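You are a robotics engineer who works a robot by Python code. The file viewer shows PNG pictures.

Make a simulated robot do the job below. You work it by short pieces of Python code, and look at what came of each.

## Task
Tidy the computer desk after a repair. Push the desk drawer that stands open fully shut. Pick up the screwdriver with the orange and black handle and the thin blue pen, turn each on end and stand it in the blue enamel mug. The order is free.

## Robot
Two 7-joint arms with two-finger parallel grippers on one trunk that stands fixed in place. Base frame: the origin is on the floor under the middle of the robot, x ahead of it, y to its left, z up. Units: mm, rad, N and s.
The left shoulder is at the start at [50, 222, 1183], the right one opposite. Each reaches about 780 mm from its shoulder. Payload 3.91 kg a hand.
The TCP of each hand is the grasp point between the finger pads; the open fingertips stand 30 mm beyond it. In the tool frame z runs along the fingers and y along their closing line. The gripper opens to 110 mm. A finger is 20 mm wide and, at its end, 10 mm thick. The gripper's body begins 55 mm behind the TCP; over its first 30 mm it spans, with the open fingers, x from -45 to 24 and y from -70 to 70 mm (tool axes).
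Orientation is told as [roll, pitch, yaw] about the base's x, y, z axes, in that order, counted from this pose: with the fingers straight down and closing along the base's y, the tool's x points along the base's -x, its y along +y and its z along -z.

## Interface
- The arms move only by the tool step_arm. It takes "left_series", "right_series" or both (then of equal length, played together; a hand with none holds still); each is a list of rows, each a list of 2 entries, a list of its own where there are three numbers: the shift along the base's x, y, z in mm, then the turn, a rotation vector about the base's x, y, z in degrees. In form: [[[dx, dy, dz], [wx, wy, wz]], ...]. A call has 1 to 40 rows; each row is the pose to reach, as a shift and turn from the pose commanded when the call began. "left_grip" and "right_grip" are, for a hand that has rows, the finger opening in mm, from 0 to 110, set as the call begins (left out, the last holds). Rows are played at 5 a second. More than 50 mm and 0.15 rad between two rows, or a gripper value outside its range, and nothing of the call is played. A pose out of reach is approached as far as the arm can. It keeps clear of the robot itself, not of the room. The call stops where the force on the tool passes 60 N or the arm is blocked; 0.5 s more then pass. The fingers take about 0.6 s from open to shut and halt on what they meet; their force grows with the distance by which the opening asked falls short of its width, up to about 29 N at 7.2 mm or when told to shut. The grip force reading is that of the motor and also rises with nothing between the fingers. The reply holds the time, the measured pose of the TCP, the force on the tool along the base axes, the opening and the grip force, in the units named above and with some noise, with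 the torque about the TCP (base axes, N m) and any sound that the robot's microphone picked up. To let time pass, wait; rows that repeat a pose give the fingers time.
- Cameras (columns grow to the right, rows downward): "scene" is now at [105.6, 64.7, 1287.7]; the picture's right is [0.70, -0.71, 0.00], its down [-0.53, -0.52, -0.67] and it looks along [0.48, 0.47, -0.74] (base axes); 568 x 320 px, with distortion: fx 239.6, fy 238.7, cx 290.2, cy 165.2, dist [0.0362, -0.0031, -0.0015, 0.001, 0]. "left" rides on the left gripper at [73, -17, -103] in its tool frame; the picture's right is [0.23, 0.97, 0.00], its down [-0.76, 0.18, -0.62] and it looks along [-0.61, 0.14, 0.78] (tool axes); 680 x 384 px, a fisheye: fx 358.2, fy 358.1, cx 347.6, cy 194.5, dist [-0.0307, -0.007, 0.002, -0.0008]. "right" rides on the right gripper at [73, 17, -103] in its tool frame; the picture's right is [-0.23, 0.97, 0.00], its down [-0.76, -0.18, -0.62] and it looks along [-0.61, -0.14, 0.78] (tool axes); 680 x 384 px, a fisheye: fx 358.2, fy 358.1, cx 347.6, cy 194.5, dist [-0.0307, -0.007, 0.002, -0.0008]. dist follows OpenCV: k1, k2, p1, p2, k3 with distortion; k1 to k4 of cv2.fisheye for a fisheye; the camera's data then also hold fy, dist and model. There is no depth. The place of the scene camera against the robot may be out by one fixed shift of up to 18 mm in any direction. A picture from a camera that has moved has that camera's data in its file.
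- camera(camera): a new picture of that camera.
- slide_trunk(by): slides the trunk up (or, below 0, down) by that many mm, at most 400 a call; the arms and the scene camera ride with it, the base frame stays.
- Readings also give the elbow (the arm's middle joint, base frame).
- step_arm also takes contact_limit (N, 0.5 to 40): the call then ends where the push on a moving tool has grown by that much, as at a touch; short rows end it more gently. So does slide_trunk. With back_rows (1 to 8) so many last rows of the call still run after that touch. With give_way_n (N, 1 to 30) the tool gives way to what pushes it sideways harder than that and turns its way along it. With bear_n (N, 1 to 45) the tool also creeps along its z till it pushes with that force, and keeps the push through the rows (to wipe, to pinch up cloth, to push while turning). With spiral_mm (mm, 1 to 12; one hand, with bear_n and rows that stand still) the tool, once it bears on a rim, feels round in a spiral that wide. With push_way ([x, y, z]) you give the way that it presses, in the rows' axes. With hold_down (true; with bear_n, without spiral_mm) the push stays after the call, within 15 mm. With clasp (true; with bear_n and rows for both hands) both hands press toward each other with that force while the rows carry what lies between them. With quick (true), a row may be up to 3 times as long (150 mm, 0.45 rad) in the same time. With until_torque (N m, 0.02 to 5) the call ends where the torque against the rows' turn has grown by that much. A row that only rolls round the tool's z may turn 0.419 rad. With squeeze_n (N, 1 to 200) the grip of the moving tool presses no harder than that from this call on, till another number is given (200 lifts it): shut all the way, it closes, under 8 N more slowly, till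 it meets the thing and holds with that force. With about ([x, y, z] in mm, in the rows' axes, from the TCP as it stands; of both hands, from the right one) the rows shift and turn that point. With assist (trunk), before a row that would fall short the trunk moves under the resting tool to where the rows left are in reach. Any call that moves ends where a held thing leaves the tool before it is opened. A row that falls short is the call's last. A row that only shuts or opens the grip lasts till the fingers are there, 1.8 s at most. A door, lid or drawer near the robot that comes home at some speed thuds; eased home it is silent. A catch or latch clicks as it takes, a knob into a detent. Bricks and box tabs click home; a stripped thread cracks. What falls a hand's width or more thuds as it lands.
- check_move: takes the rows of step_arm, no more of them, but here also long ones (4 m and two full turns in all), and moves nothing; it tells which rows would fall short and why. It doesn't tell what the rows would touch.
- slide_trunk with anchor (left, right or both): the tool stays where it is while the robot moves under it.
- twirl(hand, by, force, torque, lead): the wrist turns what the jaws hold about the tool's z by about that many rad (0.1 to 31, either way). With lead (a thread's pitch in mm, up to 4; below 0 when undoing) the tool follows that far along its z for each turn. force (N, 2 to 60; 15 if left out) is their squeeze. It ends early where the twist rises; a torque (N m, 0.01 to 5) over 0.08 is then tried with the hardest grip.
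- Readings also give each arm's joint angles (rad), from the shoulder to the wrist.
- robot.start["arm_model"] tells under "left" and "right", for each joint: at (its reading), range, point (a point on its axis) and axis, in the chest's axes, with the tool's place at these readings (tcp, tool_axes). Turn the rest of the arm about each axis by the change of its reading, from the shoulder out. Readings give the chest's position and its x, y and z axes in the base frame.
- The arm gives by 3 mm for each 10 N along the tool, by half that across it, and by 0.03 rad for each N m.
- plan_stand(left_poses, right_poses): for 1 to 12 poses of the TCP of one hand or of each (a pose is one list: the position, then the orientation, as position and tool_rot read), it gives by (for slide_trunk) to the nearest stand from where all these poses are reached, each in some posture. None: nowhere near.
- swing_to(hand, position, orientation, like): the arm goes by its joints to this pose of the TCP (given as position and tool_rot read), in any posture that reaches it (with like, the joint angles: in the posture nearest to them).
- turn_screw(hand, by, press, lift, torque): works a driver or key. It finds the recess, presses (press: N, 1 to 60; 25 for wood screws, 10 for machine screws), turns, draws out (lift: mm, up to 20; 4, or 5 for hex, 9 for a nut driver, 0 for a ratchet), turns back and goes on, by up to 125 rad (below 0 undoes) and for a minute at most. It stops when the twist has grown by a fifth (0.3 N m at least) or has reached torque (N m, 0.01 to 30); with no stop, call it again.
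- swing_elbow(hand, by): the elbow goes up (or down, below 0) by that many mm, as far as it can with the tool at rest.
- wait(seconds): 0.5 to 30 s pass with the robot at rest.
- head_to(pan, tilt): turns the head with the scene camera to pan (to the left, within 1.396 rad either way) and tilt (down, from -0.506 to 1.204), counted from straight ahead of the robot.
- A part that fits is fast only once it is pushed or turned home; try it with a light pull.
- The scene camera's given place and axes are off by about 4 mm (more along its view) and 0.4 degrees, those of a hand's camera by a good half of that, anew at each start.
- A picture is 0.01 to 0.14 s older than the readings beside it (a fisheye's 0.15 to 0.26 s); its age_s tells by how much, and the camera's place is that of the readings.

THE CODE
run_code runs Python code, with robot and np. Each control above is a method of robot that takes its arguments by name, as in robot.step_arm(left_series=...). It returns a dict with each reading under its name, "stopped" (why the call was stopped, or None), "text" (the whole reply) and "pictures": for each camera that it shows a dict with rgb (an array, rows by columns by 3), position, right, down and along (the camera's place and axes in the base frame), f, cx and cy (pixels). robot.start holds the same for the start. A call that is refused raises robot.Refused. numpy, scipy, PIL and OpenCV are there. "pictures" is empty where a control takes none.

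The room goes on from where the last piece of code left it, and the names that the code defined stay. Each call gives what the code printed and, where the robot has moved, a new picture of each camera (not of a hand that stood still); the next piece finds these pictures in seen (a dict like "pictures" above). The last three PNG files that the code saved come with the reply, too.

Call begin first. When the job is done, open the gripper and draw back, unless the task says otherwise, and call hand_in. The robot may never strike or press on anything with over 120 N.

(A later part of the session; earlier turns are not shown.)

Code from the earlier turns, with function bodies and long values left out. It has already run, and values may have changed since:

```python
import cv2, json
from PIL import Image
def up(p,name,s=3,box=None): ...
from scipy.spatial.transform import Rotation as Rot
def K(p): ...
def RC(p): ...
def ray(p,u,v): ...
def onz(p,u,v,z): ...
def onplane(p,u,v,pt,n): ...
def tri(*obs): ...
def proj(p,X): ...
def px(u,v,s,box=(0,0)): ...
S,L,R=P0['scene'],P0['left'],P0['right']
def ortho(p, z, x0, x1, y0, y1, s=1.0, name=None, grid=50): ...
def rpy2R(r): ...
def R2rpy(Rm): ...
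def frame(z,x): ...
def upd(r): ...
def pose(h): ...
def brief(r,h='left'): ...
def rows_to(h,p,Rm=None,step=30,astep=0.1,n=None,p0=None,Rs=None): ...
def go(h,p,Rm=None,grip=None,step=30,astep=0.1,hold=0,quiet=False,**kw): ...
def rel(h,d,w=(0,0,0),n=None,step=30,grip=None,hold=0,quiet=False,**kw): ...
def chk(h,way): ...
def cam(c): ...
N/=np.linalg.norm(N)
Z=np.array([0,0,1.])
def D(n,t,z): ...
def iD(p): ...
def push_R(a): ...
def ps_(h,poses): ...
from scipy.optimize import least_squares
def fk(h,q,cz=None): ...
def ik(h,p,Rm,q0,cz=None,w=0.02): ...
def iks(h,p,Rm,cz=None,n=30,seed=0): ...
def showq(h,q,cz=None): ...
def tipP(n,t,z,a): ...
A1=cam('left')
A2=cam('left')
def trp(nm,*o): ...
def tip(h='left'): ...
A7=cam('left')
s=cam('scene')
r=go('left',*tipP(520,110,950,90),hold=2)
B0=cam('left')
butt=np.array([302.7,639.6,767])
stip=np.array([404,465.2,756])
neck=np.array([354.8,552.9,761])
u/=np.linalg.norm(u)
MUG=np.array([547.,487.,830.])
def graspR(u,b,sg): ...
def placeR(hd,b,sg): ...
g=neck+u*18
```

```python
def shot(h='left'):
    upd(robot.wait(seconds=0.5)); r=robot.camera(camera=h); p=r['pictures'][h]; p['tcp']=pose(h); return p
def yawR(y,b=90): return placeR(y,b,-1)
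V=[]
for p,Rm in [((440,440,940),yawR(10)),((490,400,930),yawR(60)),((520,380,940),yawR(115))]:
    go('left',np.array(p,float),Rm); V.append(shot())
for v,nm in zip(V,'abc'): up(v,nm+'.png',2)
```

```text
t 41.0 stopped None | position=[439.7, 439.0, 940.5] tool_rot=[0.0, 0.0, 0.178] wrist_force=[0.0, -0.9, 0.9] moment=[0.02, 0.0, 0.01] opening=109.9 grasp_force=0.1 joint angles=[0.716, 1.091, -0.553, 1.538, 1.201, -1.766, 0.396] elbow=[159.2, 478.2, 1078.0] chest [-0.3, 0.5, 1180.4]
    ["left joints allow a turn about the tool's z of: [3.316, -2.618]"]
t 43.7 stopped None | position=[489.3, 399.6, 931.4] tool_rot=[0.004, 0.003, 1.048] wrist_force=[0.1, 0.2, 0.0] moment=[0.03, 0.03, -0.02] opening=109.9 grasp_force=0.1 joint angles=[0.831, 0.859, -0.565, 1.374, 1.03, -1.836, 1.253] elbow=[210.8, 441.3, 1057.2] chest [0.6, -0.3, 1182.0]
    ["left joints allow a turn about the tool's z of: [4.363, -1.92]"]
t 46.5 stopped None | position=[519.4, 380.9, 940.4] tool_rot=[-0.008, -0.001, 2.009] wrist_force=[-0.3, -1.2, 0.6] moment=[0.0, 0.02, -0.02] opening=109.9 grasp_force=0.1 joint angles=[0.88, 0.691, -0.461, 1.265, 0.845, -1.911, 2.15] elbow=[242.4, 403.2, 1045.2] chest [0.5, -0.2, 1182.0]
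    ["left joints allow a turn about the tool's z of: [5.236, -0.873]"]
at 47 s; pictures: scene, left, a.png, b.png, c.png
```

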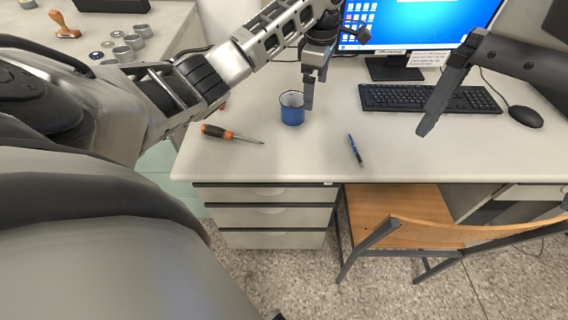

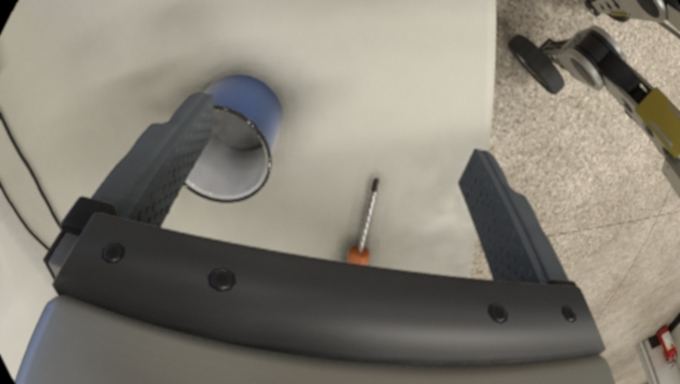

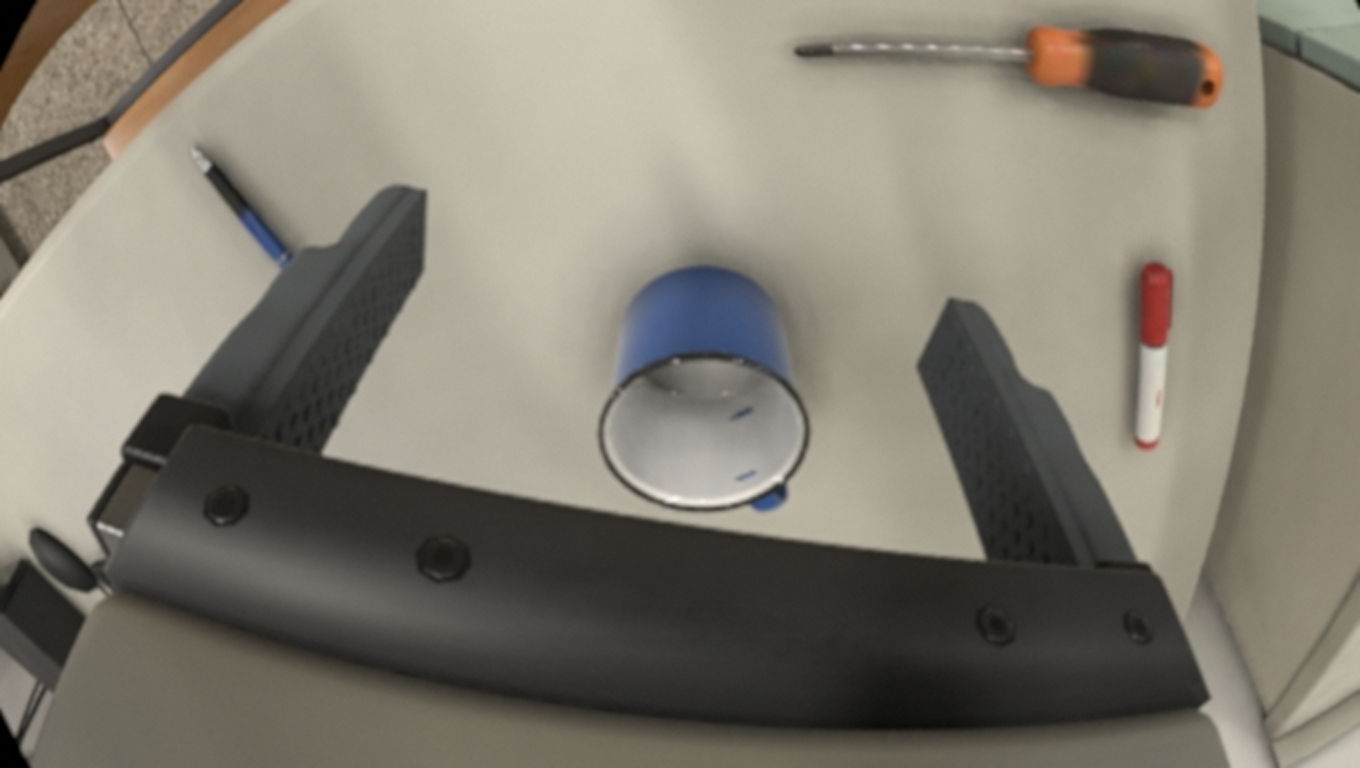

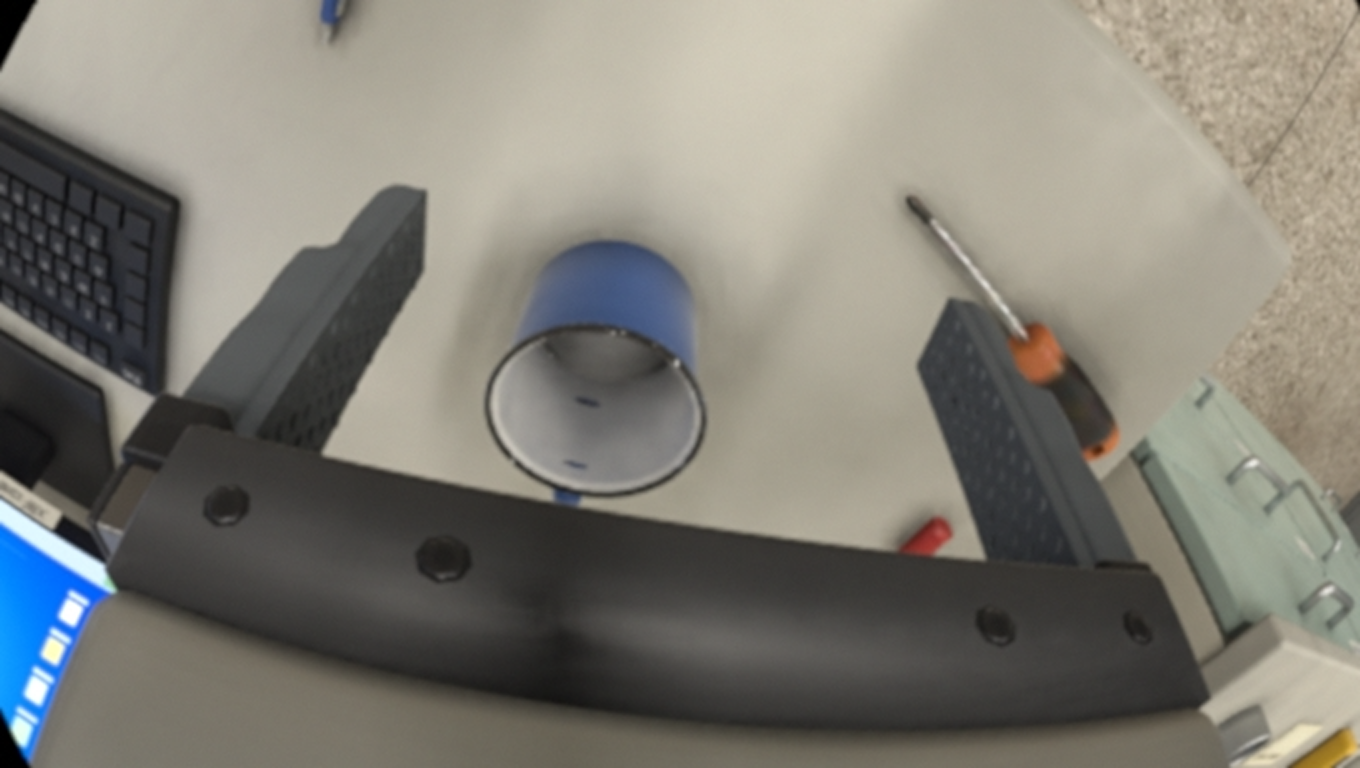

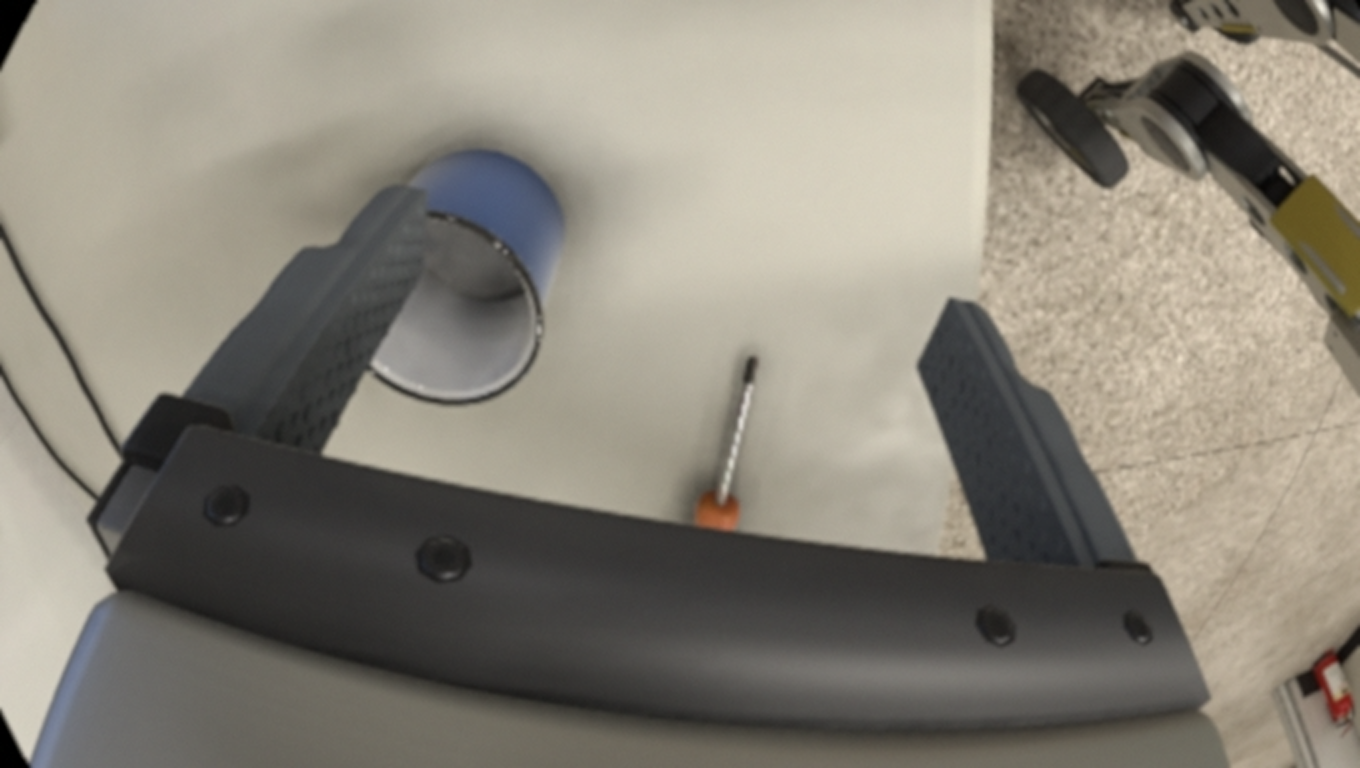

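```python
B0['tcp']=None
stip=trp('sd tip',(V[0],*px(795,51,2)),(V[1],*px(908,198,2)),(V[2],*px(753,356,2)),(B0,266,118))
neck=trp('sd neck',(V[0],*px(1032,55,2)),(V[1],*px(1025,338,2)),(V[2],*px(721,502,2)))
butt=trp('sd butt',(V[0],*px(1222,76,2)),(B0,433,196),(L,*px(1009,156,2)))
ptip=trp('pen tip',(V[0],*px(192,143,2)),(B0,55,24),(S,*px(1087,561,3)))
pend=trp('pen end',(V[1],*px(327,40,2)),(B0,78,126),(L,*px(512,390,2)))
rim=[(V[0],[(602,432),(612,392),(650,364),(705,354),(760,366),(795,394),(808,432),(795,472),(755,500),(700,509),(645,495),(612,465)]),
     (V[1],[(488,405),(500,364),(540,335),(590,326),(645,338),(690,374),(704,420),(688,460),(650,485),(600,494),(545,483),(503,448)]),
     (V[2],[(440,215),(480,229),(520,265),(539,315),(530,360),(495,393),(450,402),(405,392),(375,370)])]
def rimres(x,rim):
    out=[]
    for p,pts in rim:
        for a,b in pts:
            w=onz(p,*px(a,b,2),x[2]); out.append(np.hypot(w[0]-x[0],w[1]-x[1])-x[3])
    return np.array(out)
s=least_squares(rimres,[547,487,830,42],args=(rim,)); print(s.x,s.fun)
for rr in rim:
    s1=least_squares(lambda x:rimres([x[0],x[1],s.x[2],x[2]],[rr]),[547,487,42]); print(s1.x)
print(np.linalg.norm(stip-butt),np.linalg.norm(neck-butt),np.linalg.norm(ptip-pend))
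```

```text
sd tip [410.1 469.9 748.2] [3.6 0.9 2.  1.3] ntz [621.9  46.7 748.2]
sd neck [357.3 561.8 751.2] [1.8 1.3 1.7] ntz [648.9 149.2 751.2]
sd butt [305.4 638.2 774.5] [1.1 1.2 0.5] ntz [665.6 240.  774.5]
pen tip [535.4 208.1 756.1] [0.8 2.2 1.4] ntz [ 527.4 -227.7  756.1]
pen end [628.1 316.8 745.8] [1.  1.8 2.8] ntz [ 669.7 -215.4  745.8]
[558.1 494.5 819.2  44.1] [ 0.8  3.5  3.5  2.4  1.3 -0.1 -1.2 -1.1 -1.7 -1.9 -1.1 -0.2  0.6  0.6
 -0.1 -0.2 -0.4 -0.9 -1.4 -1.1 -1.1  0.3  2.2  1.3 -2.  -1.9 -2.1 -2.1
 -1.5  0.2  1.7  2.7  1.1]
[556.4 492.6  44.3]
[559.3 494.4  44.1]
[558.7 496.6  44. ]
199.9639561806055 95.225737237033 143.20658673963086
at 47 s; pictures: none, as the robot has not moved
```

```python
p=V[0]; tp,tR=p['tcp']
print('cam in tool',(p['position']-tp)@tR, (tR.T@RC(p)*100))
for y in(-55,55):
  for x in (-10,10): print(x,y,(proj(p,tp+tR@np.array([x,y,30]))[0]+.5)*2)
obs={ 
 'stip':[(V[0],795,51,2),(V[1],908,198,2),(V[2],753,356,2),(B0,266,118,1),(A1,543,262,2),(A2,503,342,2),(L,741,204,2),(S,792,489,3),(R,1237,59,2)],
 'neck':[(V[0],1032,55,2),(V[1],1025,338,2),(V[2],721,502,2),(A1,693,327,2),(A2,690,421,2),(L,877,176,2),(S,700,466,3),(R,1306,12,2)],
 'butt':[(V[0],1222,76,2),(B0,433,196,1),(L,1009,156,2),(A1,832,391,2),(A2,858,493,2),(S,605,445,3)],
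 'ptip':[(V[0],192,143,2),(B0,55,24,1),(S,1087,561,3),(A1,166,100,2),(A2,48,130,2)],
 'pend':[(V[1],327,40,2),(B0,78,126,1),(L,512,390,2),(A1,208,277,2),(A2,121,333,2),(S,1044,458,3)],
 'mark':[(V[0],1156,264,2),(L,1003,274,2),(A1,737,477,2),(B0,374,246,1),(S,665,388,3),(V[1],945,523,2)],
}
def kind(p): return 'S' if p['model']!='fisheye' else ('R' if p is R else 'L')
def corr(p,c):
    q=dict(p); M=RC(p); M2=M@Rot.from_rotvec(c[:3]).as_matrix()
    q['position']=p['position']+(M@c[3:6] if p['model']=='fisheye' else c[3:6]); q['right'],q['down'],q['along']=M2.T; return q
names=list(obs)
rim2=rim+[(L,[(668,420),(724,378),(781,420),(724,463)]),(R,[(1254,262),(1297,205),(1320,238),(1276,295)])]
def res(x,skip=(),show=False):
    C={'L':x[0:6],'S':x[6:12],'R':x[12:18]}; out=[]
    for i,nm in enumerate(names):
        X=x[22+3*i:25+3*i]; 
        for p,a,b,s in obs[nm]:
            if any(p is k for k in skip): continue
            e=proj(corr(p,C[kind(p)]),X)[0]-np.array(px(a,b,s)); out+=list(e)
            if show: print(e,end='')
        if show: print(nm,X)
    out+=list(rimres(x[18:22],[(corr(p,C[kind(p)]),pts) for p,pts in rim2])*0.7)
    out+=list(x[0:3]/0.006)+list(x[3:6]/2.5)+list(x[6:9]/0.007)+list(x[9:12]/10)+list(x[12:15]/0.006)+list(x[15:18]/2.5)
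    return np.array(out)
x0=np.r_[np.zeros(18),550,490,825,43,stip,neck,butt,ptip,pend,400,680,760]
for skip in [(),(A1,A2)]:
    s=least_squares(res,x0,args=(skip,),loss='soft_l1',x_scale='jac'); res(s.x,skip,True)
    print('L',np.degrees(s.x[:3]),s.x[3:6],'S',np.degrees(s.x[6:9]),s.x[9:12],'R',np.degrees(s.x[12:15]),s.x[15:18],'mug',s.x[18:22],s.cost)
```

```text
cam in tool [  75.3  -17.5 -103.6] [[ 22.6 -76.3 -60.6]
 [ 97.4  17.6  14.2]
 [ -0.2 -62.2  78.3]]
-10 -55 [444.7 279.4]
10 -55 [449.2 198.6]
-10 55 [908.8 367.9]
10 55 [941.5 299.3]
[-0.3  1.5][ 0.9 -0.3][-0.4  0.8][-0.2 -1.4][-4.5  0.6][ 1.8 -1.2][0.7 0.1][0.9 0.4][0.3 0.3]stip [408.2 471.  750.1]
[-1.7 -0. ][ 0.7 -0.2][-0.5 -0.1][-5.7  2.7][ 1.4 -0. ][ 0.3 -0.1][0.  0.4][ 0.4 -0.7]neck [357.1 558.6 756.8]
[-1.7 -0.6][0.2 0.2][ 1.3 -2.1][-5.4  4.4][0.3 0.1][-0.1 -0.4]butt [303.7 647.  766.5]
[-0.   0.4][ 0.4 -0.9][-0.2 -0.4][-3.7 -5.8][1.3 1.8]ptip [536.6 211.6 755.2]
[0.4 0.6][-2.1  0. ][0.8 0.5][-6.2 -3.5][ 0.7 -0.5][-0.3 -0.5]pend [623.6 321.5 751.7]
[-0.6  0.5][ 0.5 -0.1][-6.5  4. ][ 1.5 -0.3][-0.1  0.5][ 0.6 -0.7]mark [407.  696.6 750.5]
L [-0.   0.3 -0.1] [1.3 1.1 0.9] S [-0.  -0.  -0.3] [ 5.3  3.8 -5.6] R [-0.  -0.1  0.2] [0.2 0.9 0.2] mug [555.9 495.2 821.   43.8] 65.52776483335296
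[-0.1  1.2][ 0.7 -0.6][-0.6  0.5][-0.  -1.4][ 0.4 -0. ][0.8 0.4][0.2 0.2]stip [408.2 471.3 749. ]
[-1.4  0.1][ 0.6 -0. ][-0.9  0.3][ 0.1 -0. ][-0.1  0.4][ 0.6 -0.6]neck [357.2 559.3 756.5]
[-0.9 -0.5][-0.3  1.5][ 0.6 -1.3][ 0.  -1.1]butt [304.2 644.8 770.9]
[0.  0.5][ 0.2 -0.9][-0.2 -0.6]ptip [537.3 211.1 753.1]
[0.  0.4][-1.1 -0.8][ 0.7 -0.1][-0.1  0.2]pend [627.7 321.  743.9]
[-0.9  0.7][-0.2  0.2][0.9 0.3][-0.1  0.4][ 0.6 -0.4]mark [407.3 695.8 751.7]
L [0.  0.5 0. ] [0.3 1.3 1.4] S [-0. -0. -0.] [ 4.6  2.7 -5. ] R [-0.  -0.1  0.2] [0.1 0.9 0.2] mug [556.  495.3 820.5  43.8] 15.333257671255717
at 47 s; pictures: none, as the robot has not moved
```

```python
CL,CS,CR=s.x[0:6].copy(),s.x[6:12].copy(),s.x[12:18].copy()
stip,neck,butt,ptip,pend=[s.x[22+3*i:25+3*i].copy() for i in range(5)]
MUG=s.x[18:21].copy()
u=stip-butt;u[2]=0;u/=np.linalg.norm(u); lat=np.array([-u[1],u[0],0]); print(u*100,lat*100)
Rg=graspR(u,20,1)
def low(h='left'):
    p,Rm=pose(h); return min((p+Rm@np.array([x,0,30]))[2] for x in(-10,10))
spot=neck+u*25-lat*50; spot[2]=0
r=go('left',spot+Z*880-30*Rg[:,2],Rg,grip=0)
r=go('left',spot+Z*785-30*Rg[:,2],Rg,hold=2)
```

```text
[ 51.4 -85.8   0. ] [85.8 51.4  0. ]
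t 49.1 stopped None | position=[331.7, 504.6, 905.5] tool_rot=[0.003, -0.348, 2.115] wrist_force=[0.0, -0.3, 0.4] moment=[0.0, 0.01, 0.03] opening=0.0 grasp_force=16.8 joint angles=[0.382, 1.401, -0.578, 1.777, 1.145, -1.681, 2.417] elbow=[85.2, 514.9, 1132.7] chest [0.3, -0.4, 1182.4]
    ["left joints allow a turn about the tool's z of: [5.411, -0.524]"]
t 50.3 stopped None | position=[332.7, 503.6, 816.0] tool_rot=[-0.001, -0.352, 2.108] wrist_force=[0.4, -0.5, -0.1] mean force=[0.19, 0.37, -0.34] moment=[0.02, 0.02, 0.05] opening=0.0 grasp_force=16.5 joint angles=[0.332, 1.255, -0.7, 1.627, 0.993, -1.511, 2.423] elbow=[99.9, 501.0, 1088.5] chest [0.0, -0.4, 1182.4]
    ["left joints allow a turn about the tool's z of: [5.411, -2.094]"]
at 50 s; pictures: scene, left
```

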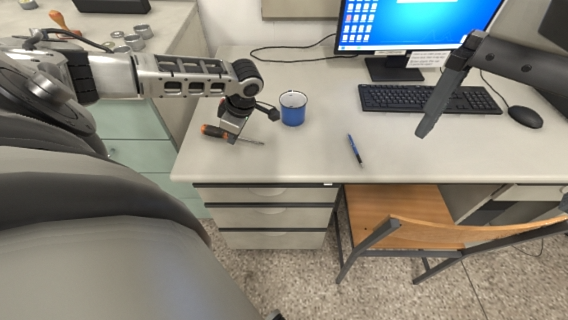

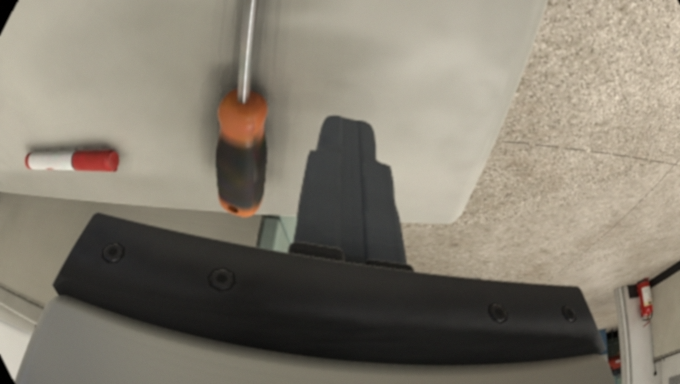

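```python
W0=shot()
r=rel('left',(0,0,-22),n=5,contact_limit=3); print(low())
if not r['stopped']:
    r=rel('left',(0,0,-30),n=25,contact_limit=3); print(low(),tip())
touchP=pose('left'); W1=shot(); print(low())
r=rel('left',(0,0,45),n=4)
up(W1,'a.png',2)
```

```text
t 52.3 stopped None | position=[332.1, 501.6, 792.8] tool_rot=[-0.001, -0.352, 2.108] wrist_force=[0.5, -0.6, -0.1] moment=[-0.03, 0.04, 0.02] opening=0.0 grasp_force=16.4 joint angles=[0.319, 1.211, -0.716, 1.581, 0.956, -1.478, 2.421] elbow=[100.4, 496.3, 1076.4] chest [0.1, -0.3, 1182.4]
    ["left joints allow a turn about the tool's z of: [5.411, -2.094]"]
761.1917042535957
t 57.0 stopped stopped in row 21 (left hand): the force on the tool changed by as much as was asked; the commanded pose now lies on the row's line, as far along as the tool got | position=[330.9, 501.4, 771.4] tool_rot=[-0.003, -0.35, 2.108] wrist_force=[-0.5, -0.2, 0.6] moment=[0.0, -0.01, 0.01] opening=0.0 grasp_force=16.3 joint angles=[0.309, 1.168, -0.73, 1.529, 0.923, -1.443, 2.414] elbow=[102.7, 489.0, 1066.6] chest [0.1, -0.4, 1182.3]
    ["left joints allow a turn about the tool's z of: [5.411, -2.094]", "stopped in row 21 (left hand): the force on the tool changed by as much as was asked; the commanded pose now lies on the row's line, as far along as the tool got"]
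739.7899673552453 [325.7 510.3 743.2]
739.7918168957066
t 58.7 stopped None | position=[330.7, 502.2, 816.0] tool_rot=[-0.003, -0.352, 2.109] wrist_force=[-0.5, 0.0, -0.5] moment=[-0.05, 0.0, 0.0] opening=0.0 grasp_force=16.6 joint angles=[0.318, 1.258, -0.684, 1.642, 0.991, -1.52, 2.431] elbow=[95.7, 502.1, 1089.0] chest [0.1, -0.3, 1182.4]
    ["left joints allow a turn about the tool's z of: [5.411, -2.094]"]
at 59 s; pictures: scene, a.png
```

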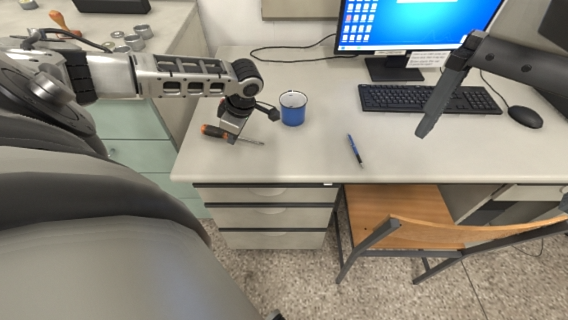

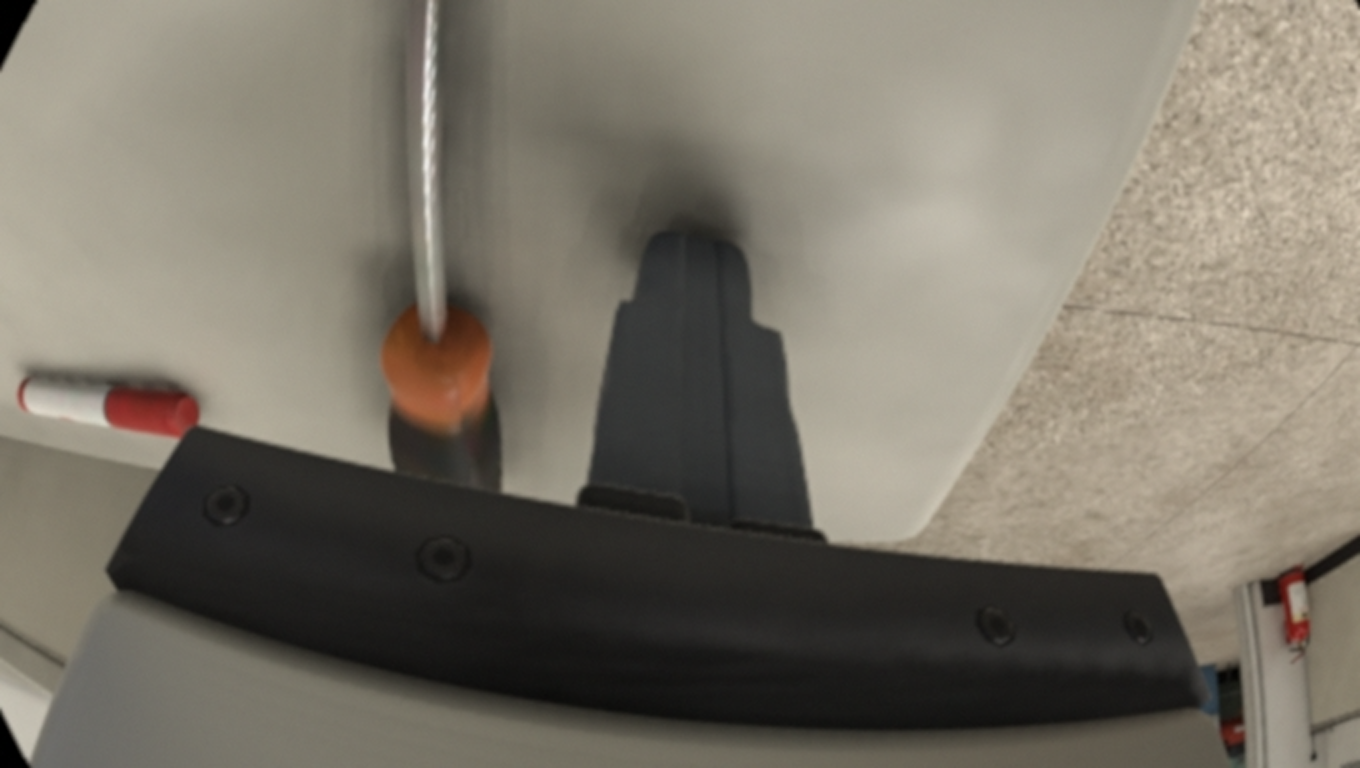

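```python
DESK=740.
def cl(p): return corr(p,CL)
nk=trp('neck',(cl(W0),244,101),(cl(W1),*px(433,338,2)),(cl(V[0]),*px(1032,55,2)),(cl(V[1]),*px(1025,338,2)))
def mark(p,pts,name,s=2,box=None):
    im=p['rgb']; b=box or (0,0,im.shape[1],im.shape[0]); im=cv2.resize(np.ascontiguousarray(im[b[1]:b[3],b[0]:b[2]]),None,fx=s,fy=s,interpolation=cv2.INTER_CUBIC)
    for q in proj(p,pts):
        cv2.circle(im,(int(round((q[0]-b[0]+.5)*s)),int(round((q[1]-b[1]+.5)*s))),3,(0,255,0),1)
    Image.fromarray(im).save(name)
gs=nk+u*19; gs[2]=0
r=go('left',gs+Z*790-30*Rg[:,2],Rg,grip=40,hold=3); W2=shot()
tp,tR=pose('left')
mark(cl(W2),[nk,stip,butt,gs+Z*750]+[tp+tR@np.array([x,y,30]) for x in(-10,10) for y in(-20,20)],'a.png')
```

```text
neck [357.1 562.4 752.3] [2.  1.  1.1 0.9] ntz [649.2 149.7 752.3]
t 59.8 stopped None | position=[373.5, 537.7, 820.5] tool_rot=[0.008, -0.348, 2.111] wrist_force=[-1.1, -0.1, 0.6] mean force=[0.36, 0.42, -0.05] moment=[-0.01, -0.02, 0.0] opening=40.1 grasp_force=0.0 joint angles=[0.483, 1.131, -0.679, 1.367, 0.937, -1.567, 2.224] elbow=[127.6, 487.1, 1068.7] chest [0.2, -0.3, 1182.4]
    ["left joints allow a turn about the tool's z of: [5.236, -1.92]"]
at 60 s; pictures: scene, left, a.png
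```

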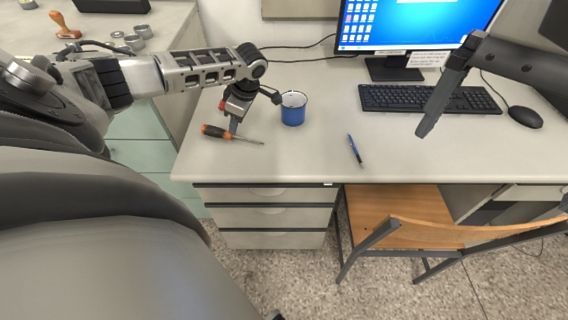

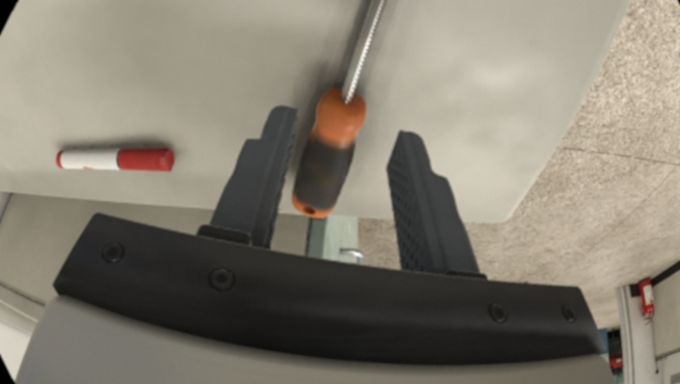

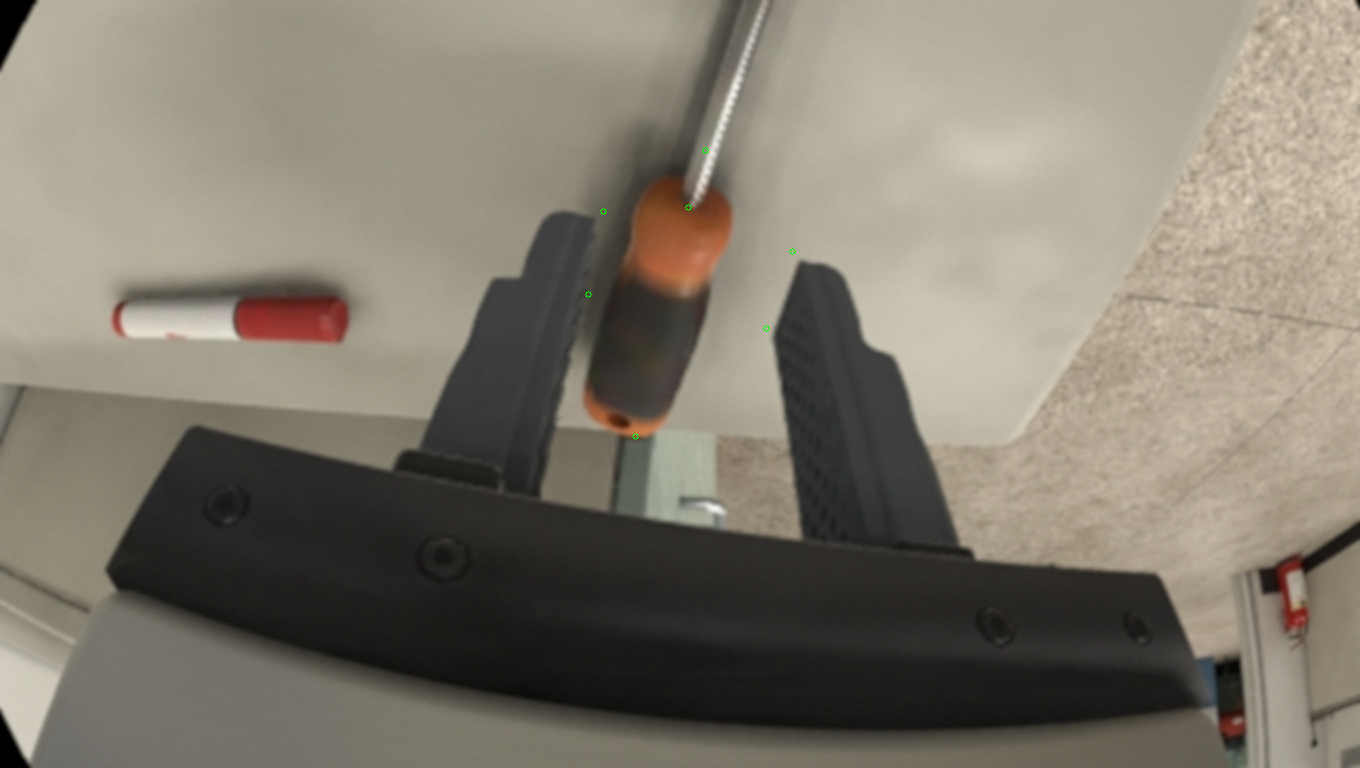

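```python
r=go('left',gs+Z*757-30*Rg[:,2],Rg,step=8,contact_limit=4)
print(tip(),low())
r=rel('left',np.r_[(gs-tip())[:2],741.7-low()],n=6,hold=1,contact_limit=3); print(tip(),low())
W3=shot(); up(W3,'a.png',2)
```

```text
t 62.1 stopped None | position=[371.8, 537.8, 784.4] tool_rot=[-0.001, -0.351, 2.106] wrist_force=[0.1, 0.3, 0.1] moment=[-0.05, -0.02, 0.02] opening=40.1 grasp_force=0.2 joint angles=[0.452, 1.073, -0.7, 1.29, 0.888, -1.484, 2.217] elbow=[132.5, 476.6, 1049.7] chest [0.1, -0.3, 1182.4]
    ["left joints allow a turn about the tool's z of: [5.236, -1.92]"]
[366.6 546.7 756.2] 752.7907636374879
t 63.7 stopped None | position=[372.1, 537.0, 771.2] tool_rot=[-0.001, -0.35, 2.106] wrist_force=[-0.9, 0.0, -0.3] moment=[-0.03, -0.01, 0.02] opening=40.1 grasp_force=0.1 joint angles=[0.45, 1.049, -0.707, 1.258, 0.873, -1.461, 2.211] elbow=[133.5, 473.4, 1048.2] chest [0.1, -0.3, 1182.4]
    ["left joints allow a turn about the tool's z of: [5.236, -1.92]"]
[366.9 545.9 743. ] 739.5898546306137
at 64 s; pictures: scene, left, a.png
```

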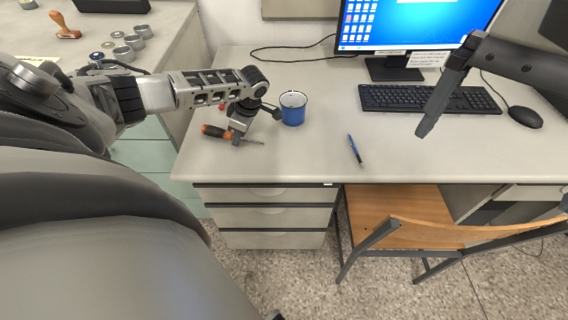

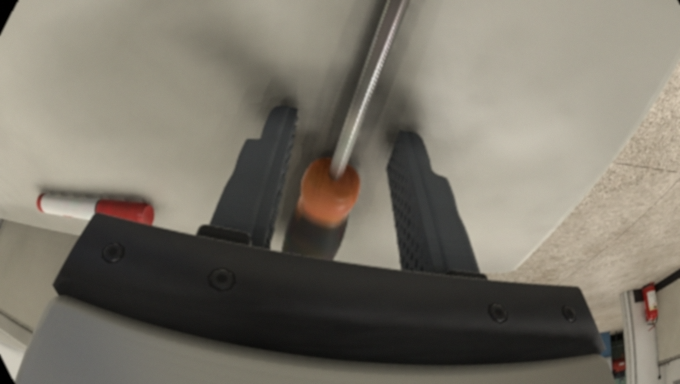

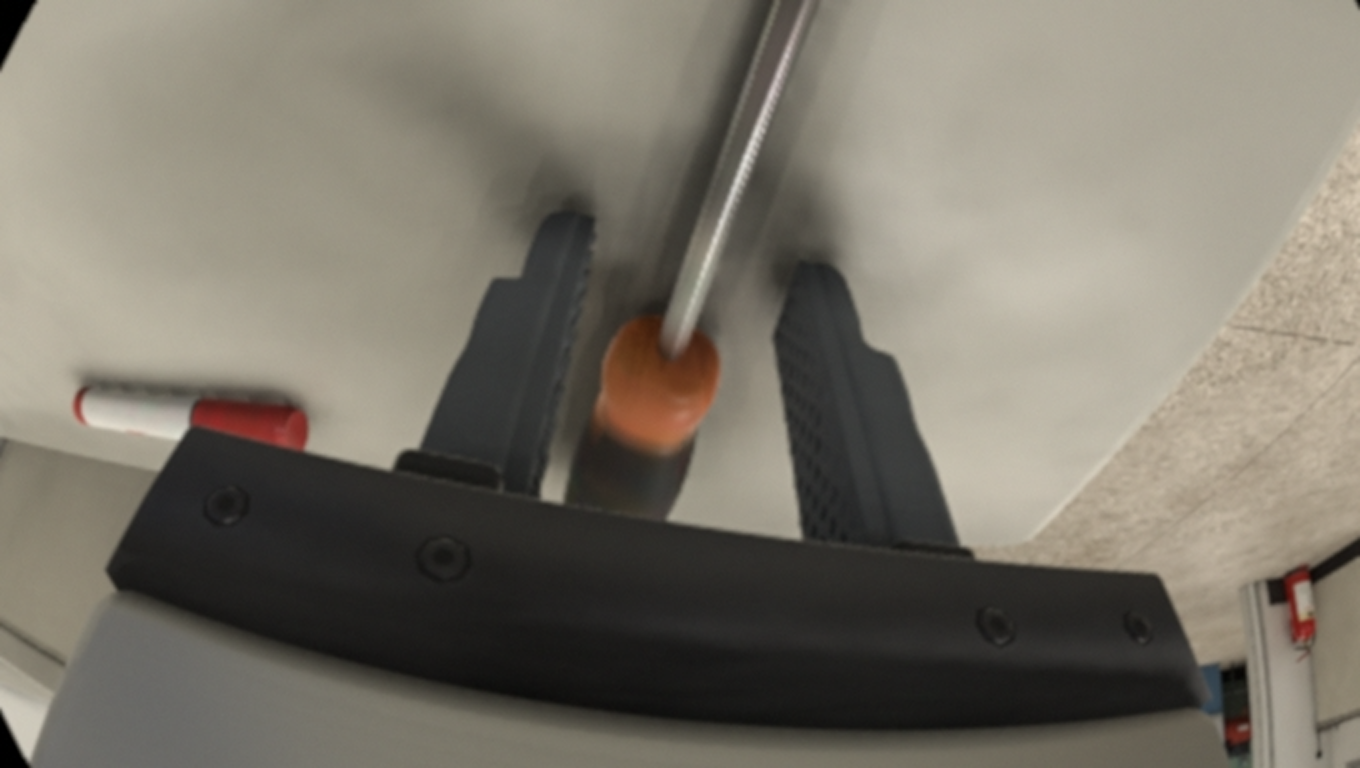

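```python
r=rel('left',(0,0,1.0),n=1,hold=1)
r=upd(robot.wait(seconds=1.5)); brief(r)
r=rel('left',(0,0,0),n=1,grip=14,hold=2)
r=rel('left',(0,0,0),n=1,grip=0,hold=5)
Gp,GR=pose('left'); W4=shot()
r=rel('left',(0,0,30),n=6,hold=1)
r=upd(robot.wait(seconds=2)); brief(r)
W5=shot(); up(W4,'a.png',2); up(W5,'b.png',2)
```

```text
t 64.7 stopped None | position=[371.1, 537.3, 772.8] tool_rot=[-0.002, -0.35, 2.106] wrist_force=[0.0, -0.1, 0.0] moment=[-0.04, -0.03, -0.02] opening=40.1 grasp_force=0.0 joint angles=[0.445, 1.056, -0.705, 1.267, 0.876, -1.461, 2.215] elbow=[133.9, 477.3, 1048.7] chest [0.0, -0.3, 1182.4]
    ["left joints allow a turn about the tool's z of: [5.236, -1.92]"]
t 66.2 stopped None | position=[371.2, 537.3, 772.8] tool_rot=[-0.001, -0.35, 2.106] wrist_force=[0.5, 0.5, 0.4] mean force=[0.21, -0.09, 0.03] moment=[0.02, 0.0, -0.01] opening=40.1 grasp_force=0.0 joint angles=[0.445, 1.056, -0.705, 1.267, 0.876, -1.461, 2.215] elbow=[133.9, 477.3, 1048.7] chest [0.1, -0.3, 1182.4]
t 67.2 stopped None | position=[371.2, 537.2, 772.8] tool_rot=[-0.001, -0.35, 2.106] wrist_force=[0.7, -0.6, -1.2] mean force=[-0.15, -0.08, -0.11] moment=[-0.03, 0.01, 0.0] opening=14.0 grasp_force=0.0 joint angles=[0.445, 1.056, -0.705, 1.267, 0.876, -1.461, 2.215] elbow=[133.9, 477.3, 1048.7] chest [0.1, -0.3, 1182.4]
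    ["left joints allow a turn about the tool's z of: [5.236, -1.92]"]
t 68.8 stopped None | position=[371.3, 537.2, 772.9] tool_rot=[-0.002, -0.35, 2.106] wrist_force=[0.4, 0.3, 0.0] mean force=[0.24, -0.17, 0.01] moment=[-0.01, -0.02, 0.01] opening=4.7 grasp_force=29.4 joint angles=[0.445, 1.056, -0.705, 1.267, 0.876, -1.461, 2.215] elbow=[133.9, 477.3, 1048.7] chest [0.1, -0.3, 1182.4]
    ["left joints allow a turn about the tool's z of: [5.236, -1.92]"]
t 70.9 stopped None | position=[373.0, 537.0, 803.6] tool_rot=[-0.002, -0.35, 2.106] wrist_force=[-0.6, -0.3, -0.8] moment=[-0.04, -0.04, -0.01] opening=4.7 grasp_force=29.3 joint angles=[0.452, 1.11, -0.675, 1.349, 0.909, -1.527, 2.225] elbow=[127.3, 484.2, 1059.6] chest [0.1, -0.3, 1182.4]
    ["left joints allow a turn about the tool's z of: [5.236, -1.92]"]
t 72.9 stopped None | position=[373.0, 537.0, 803.4] tool_rot=[-0.001, -0.35, 2.106] wrist_force=[0.6, 1.0, -1.2] mean force=[0.08, 0.17, -0.68] moment=[-0.03, 0.0, -0.02] opening=4.7 grasp_force=29.6 joint angles=[0.452, 1.108, -0.675, 1.347, 0.909, -1.527, 2.225] elbow=[127.3, 484.2, 1059.6] chest [0.1, -0.2, 1182.4]
at 73 s; pictures: scene, left, a.png, b.png
```

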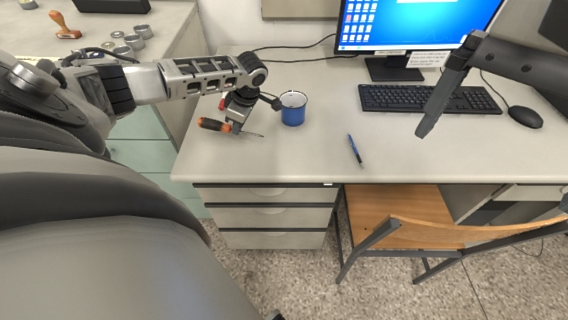

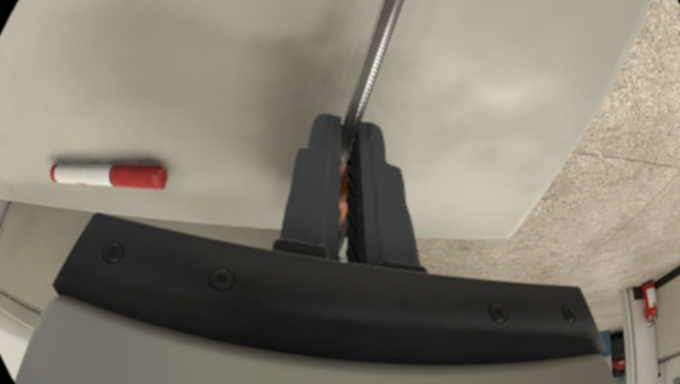

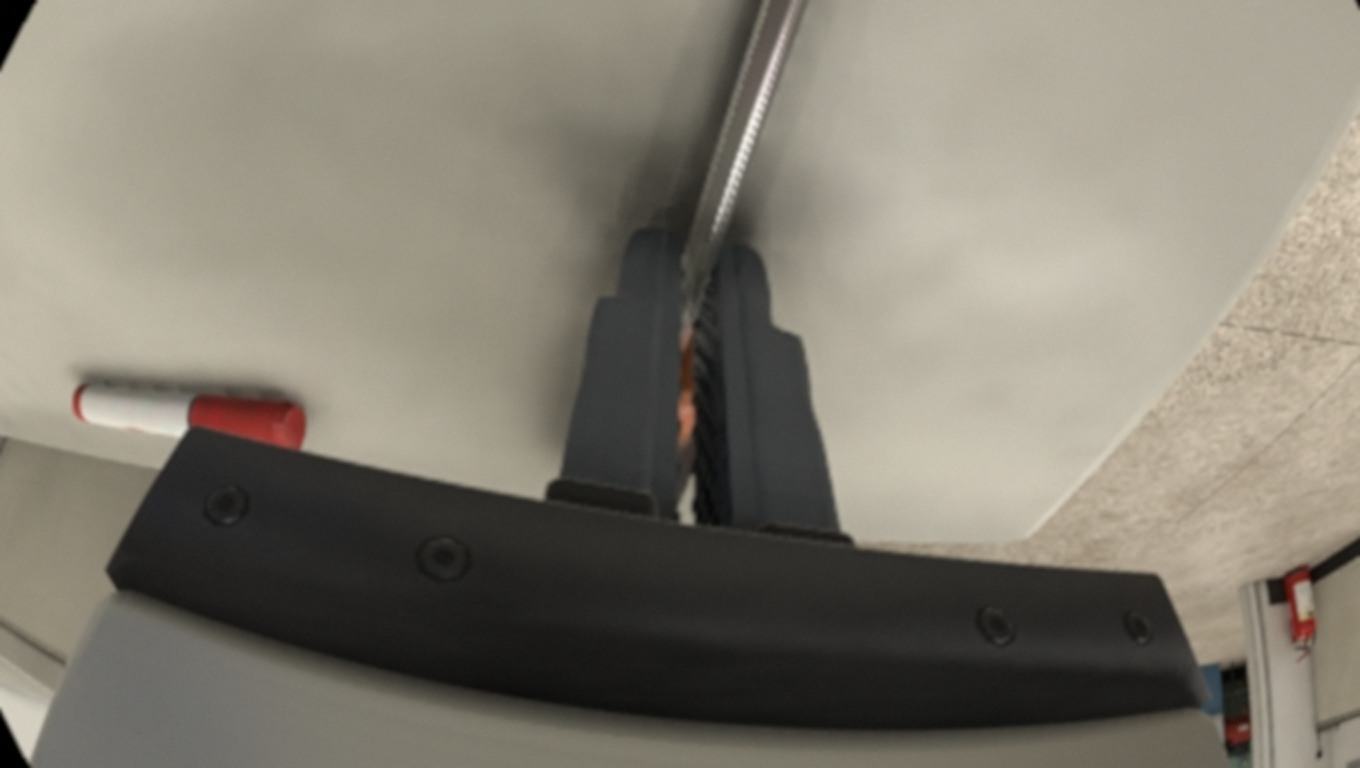

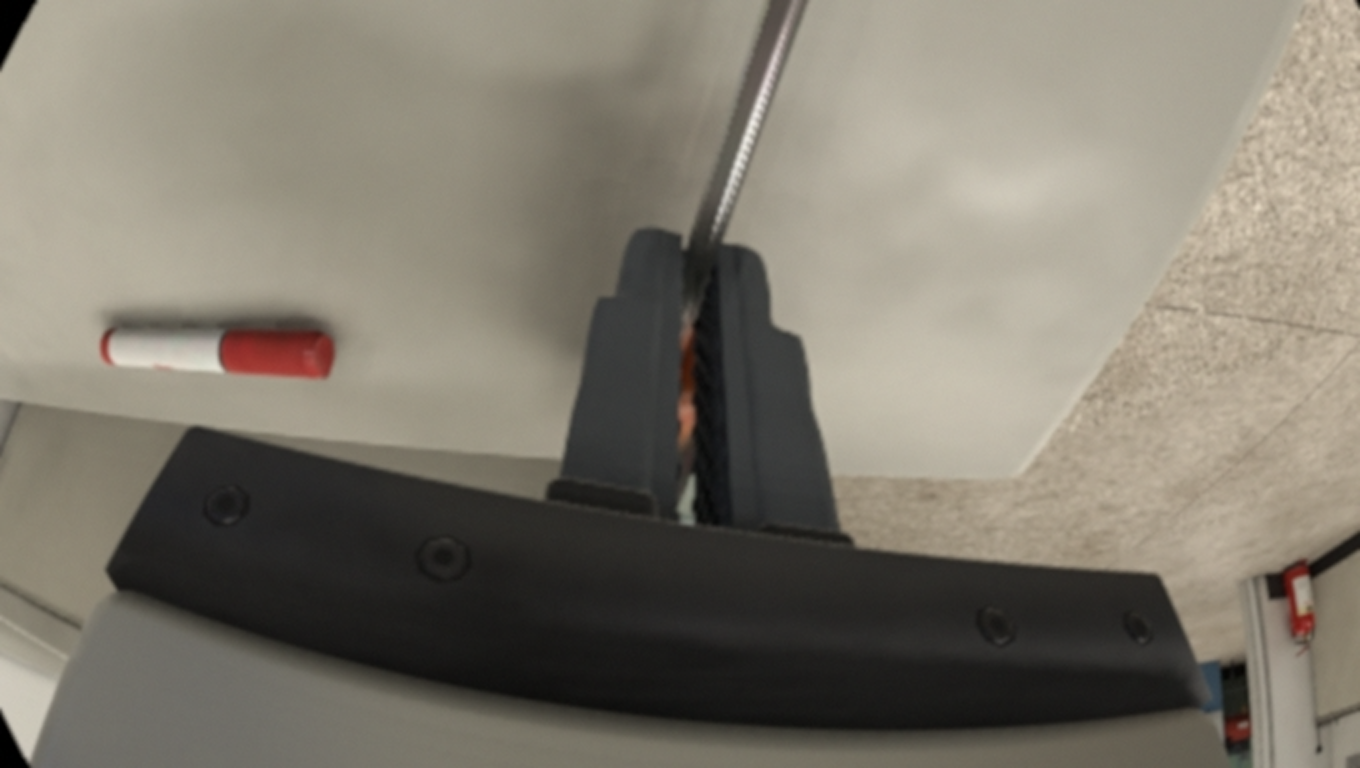

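```python
u3=np.r_[u[:2],-0.045];u3/=np.linalg.norm(u3)
nk_t=GR.T@(nk-Gp); nk_t[1]=0; u_t=GR.T@u3; u_t[1]=0; u_t/=np.linalg.norm(u_t)
butt_t=nk_t-u_t*99; tip_t=nk_t+u_t*103
print(nk_t,u_t*100,butt_t,tip_t)
bup=np.degrees(np.arctan2(-u_t[2],u_t[0])); print('tilt for upright',bup)
Rp=placeR(0,bup,1); print(Rp@u_t*100)
p1=pose('left')[0]+Z*140; p2=np.array([440,490,985.])
r=chk('left',[(p1,Rg),(p2,Rp),(np.array([535,495,985.]),Rp),(np.array([535,495,868.]),Rp),(np.array([580,495,868.]),placeR(0,bup+25,1))])
if r['text'].startswith('every'):
    r=go('left',p1,Rg,step=20)
    r=go('left',p2,Rp,step=20,astep=0.07,hold=2)
    W6=shot(); SS=cam('scene'); RR=cam('right')
    tp,tR=pose('left'); pts=[tp+tR@a for a in(nk_t,butt_t,tip_t)]
    mark(corr(SS,CS),pts,'a.png',5,(130,0,400,170)); mark(corr(RR,CR),pts,'b.png',2)
```

```text
[-20.1   0.   29.2] [ 95.4   0.  -30. ] [-114.5    0.    59. ] [78.2  0.  -1.7]
tilt for upright 17.4763590091826
[ -0.   0. 100.]
every row is in reach
t 75.2 stopped None | position=[369.8, 535.4, 943.7] tool_rot=[-0.004, -0.347, 2.117] wrist_force=[-0.7, -0.6, -0.9] moment=[-0.03, -0.01, 0.0] opening=4.7 grasp_force=28.7 joint angles=[0.607, 1.297, -0.588, 1.578, 1.07, -1.826, 2.232] elbow=[118.4, 505.4, 1117.6] chest [-0.6, 0.4, 1181.9]
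    ["left joints allow a turn about the tool's z of: [5.236, -0.873]"]
t 81.1 stopped None | position=[443.0, 491.3, 985.2] tool_rot=[0.004, 1.266, -3.14] wrist_force=[1.0, -0.6, 0.0] mean force=[-0.13, 0.12, -0.6] moment=[0.01, 0.03, -0.02] opening=4.7 grasp_force=29.3 joint angles=[0.522, 1.765, -1.183, 1.909, 2.021, 0.403, 2.735] elbow=[38.3, 518.4, 1221.7] chest [0.5, -0.8, 1183.3]
    ["left joints allow a turn about the tool's z of: [6.283, -0.349]"]
at 82 s; pictures: scene, left, a.png, b.png
```

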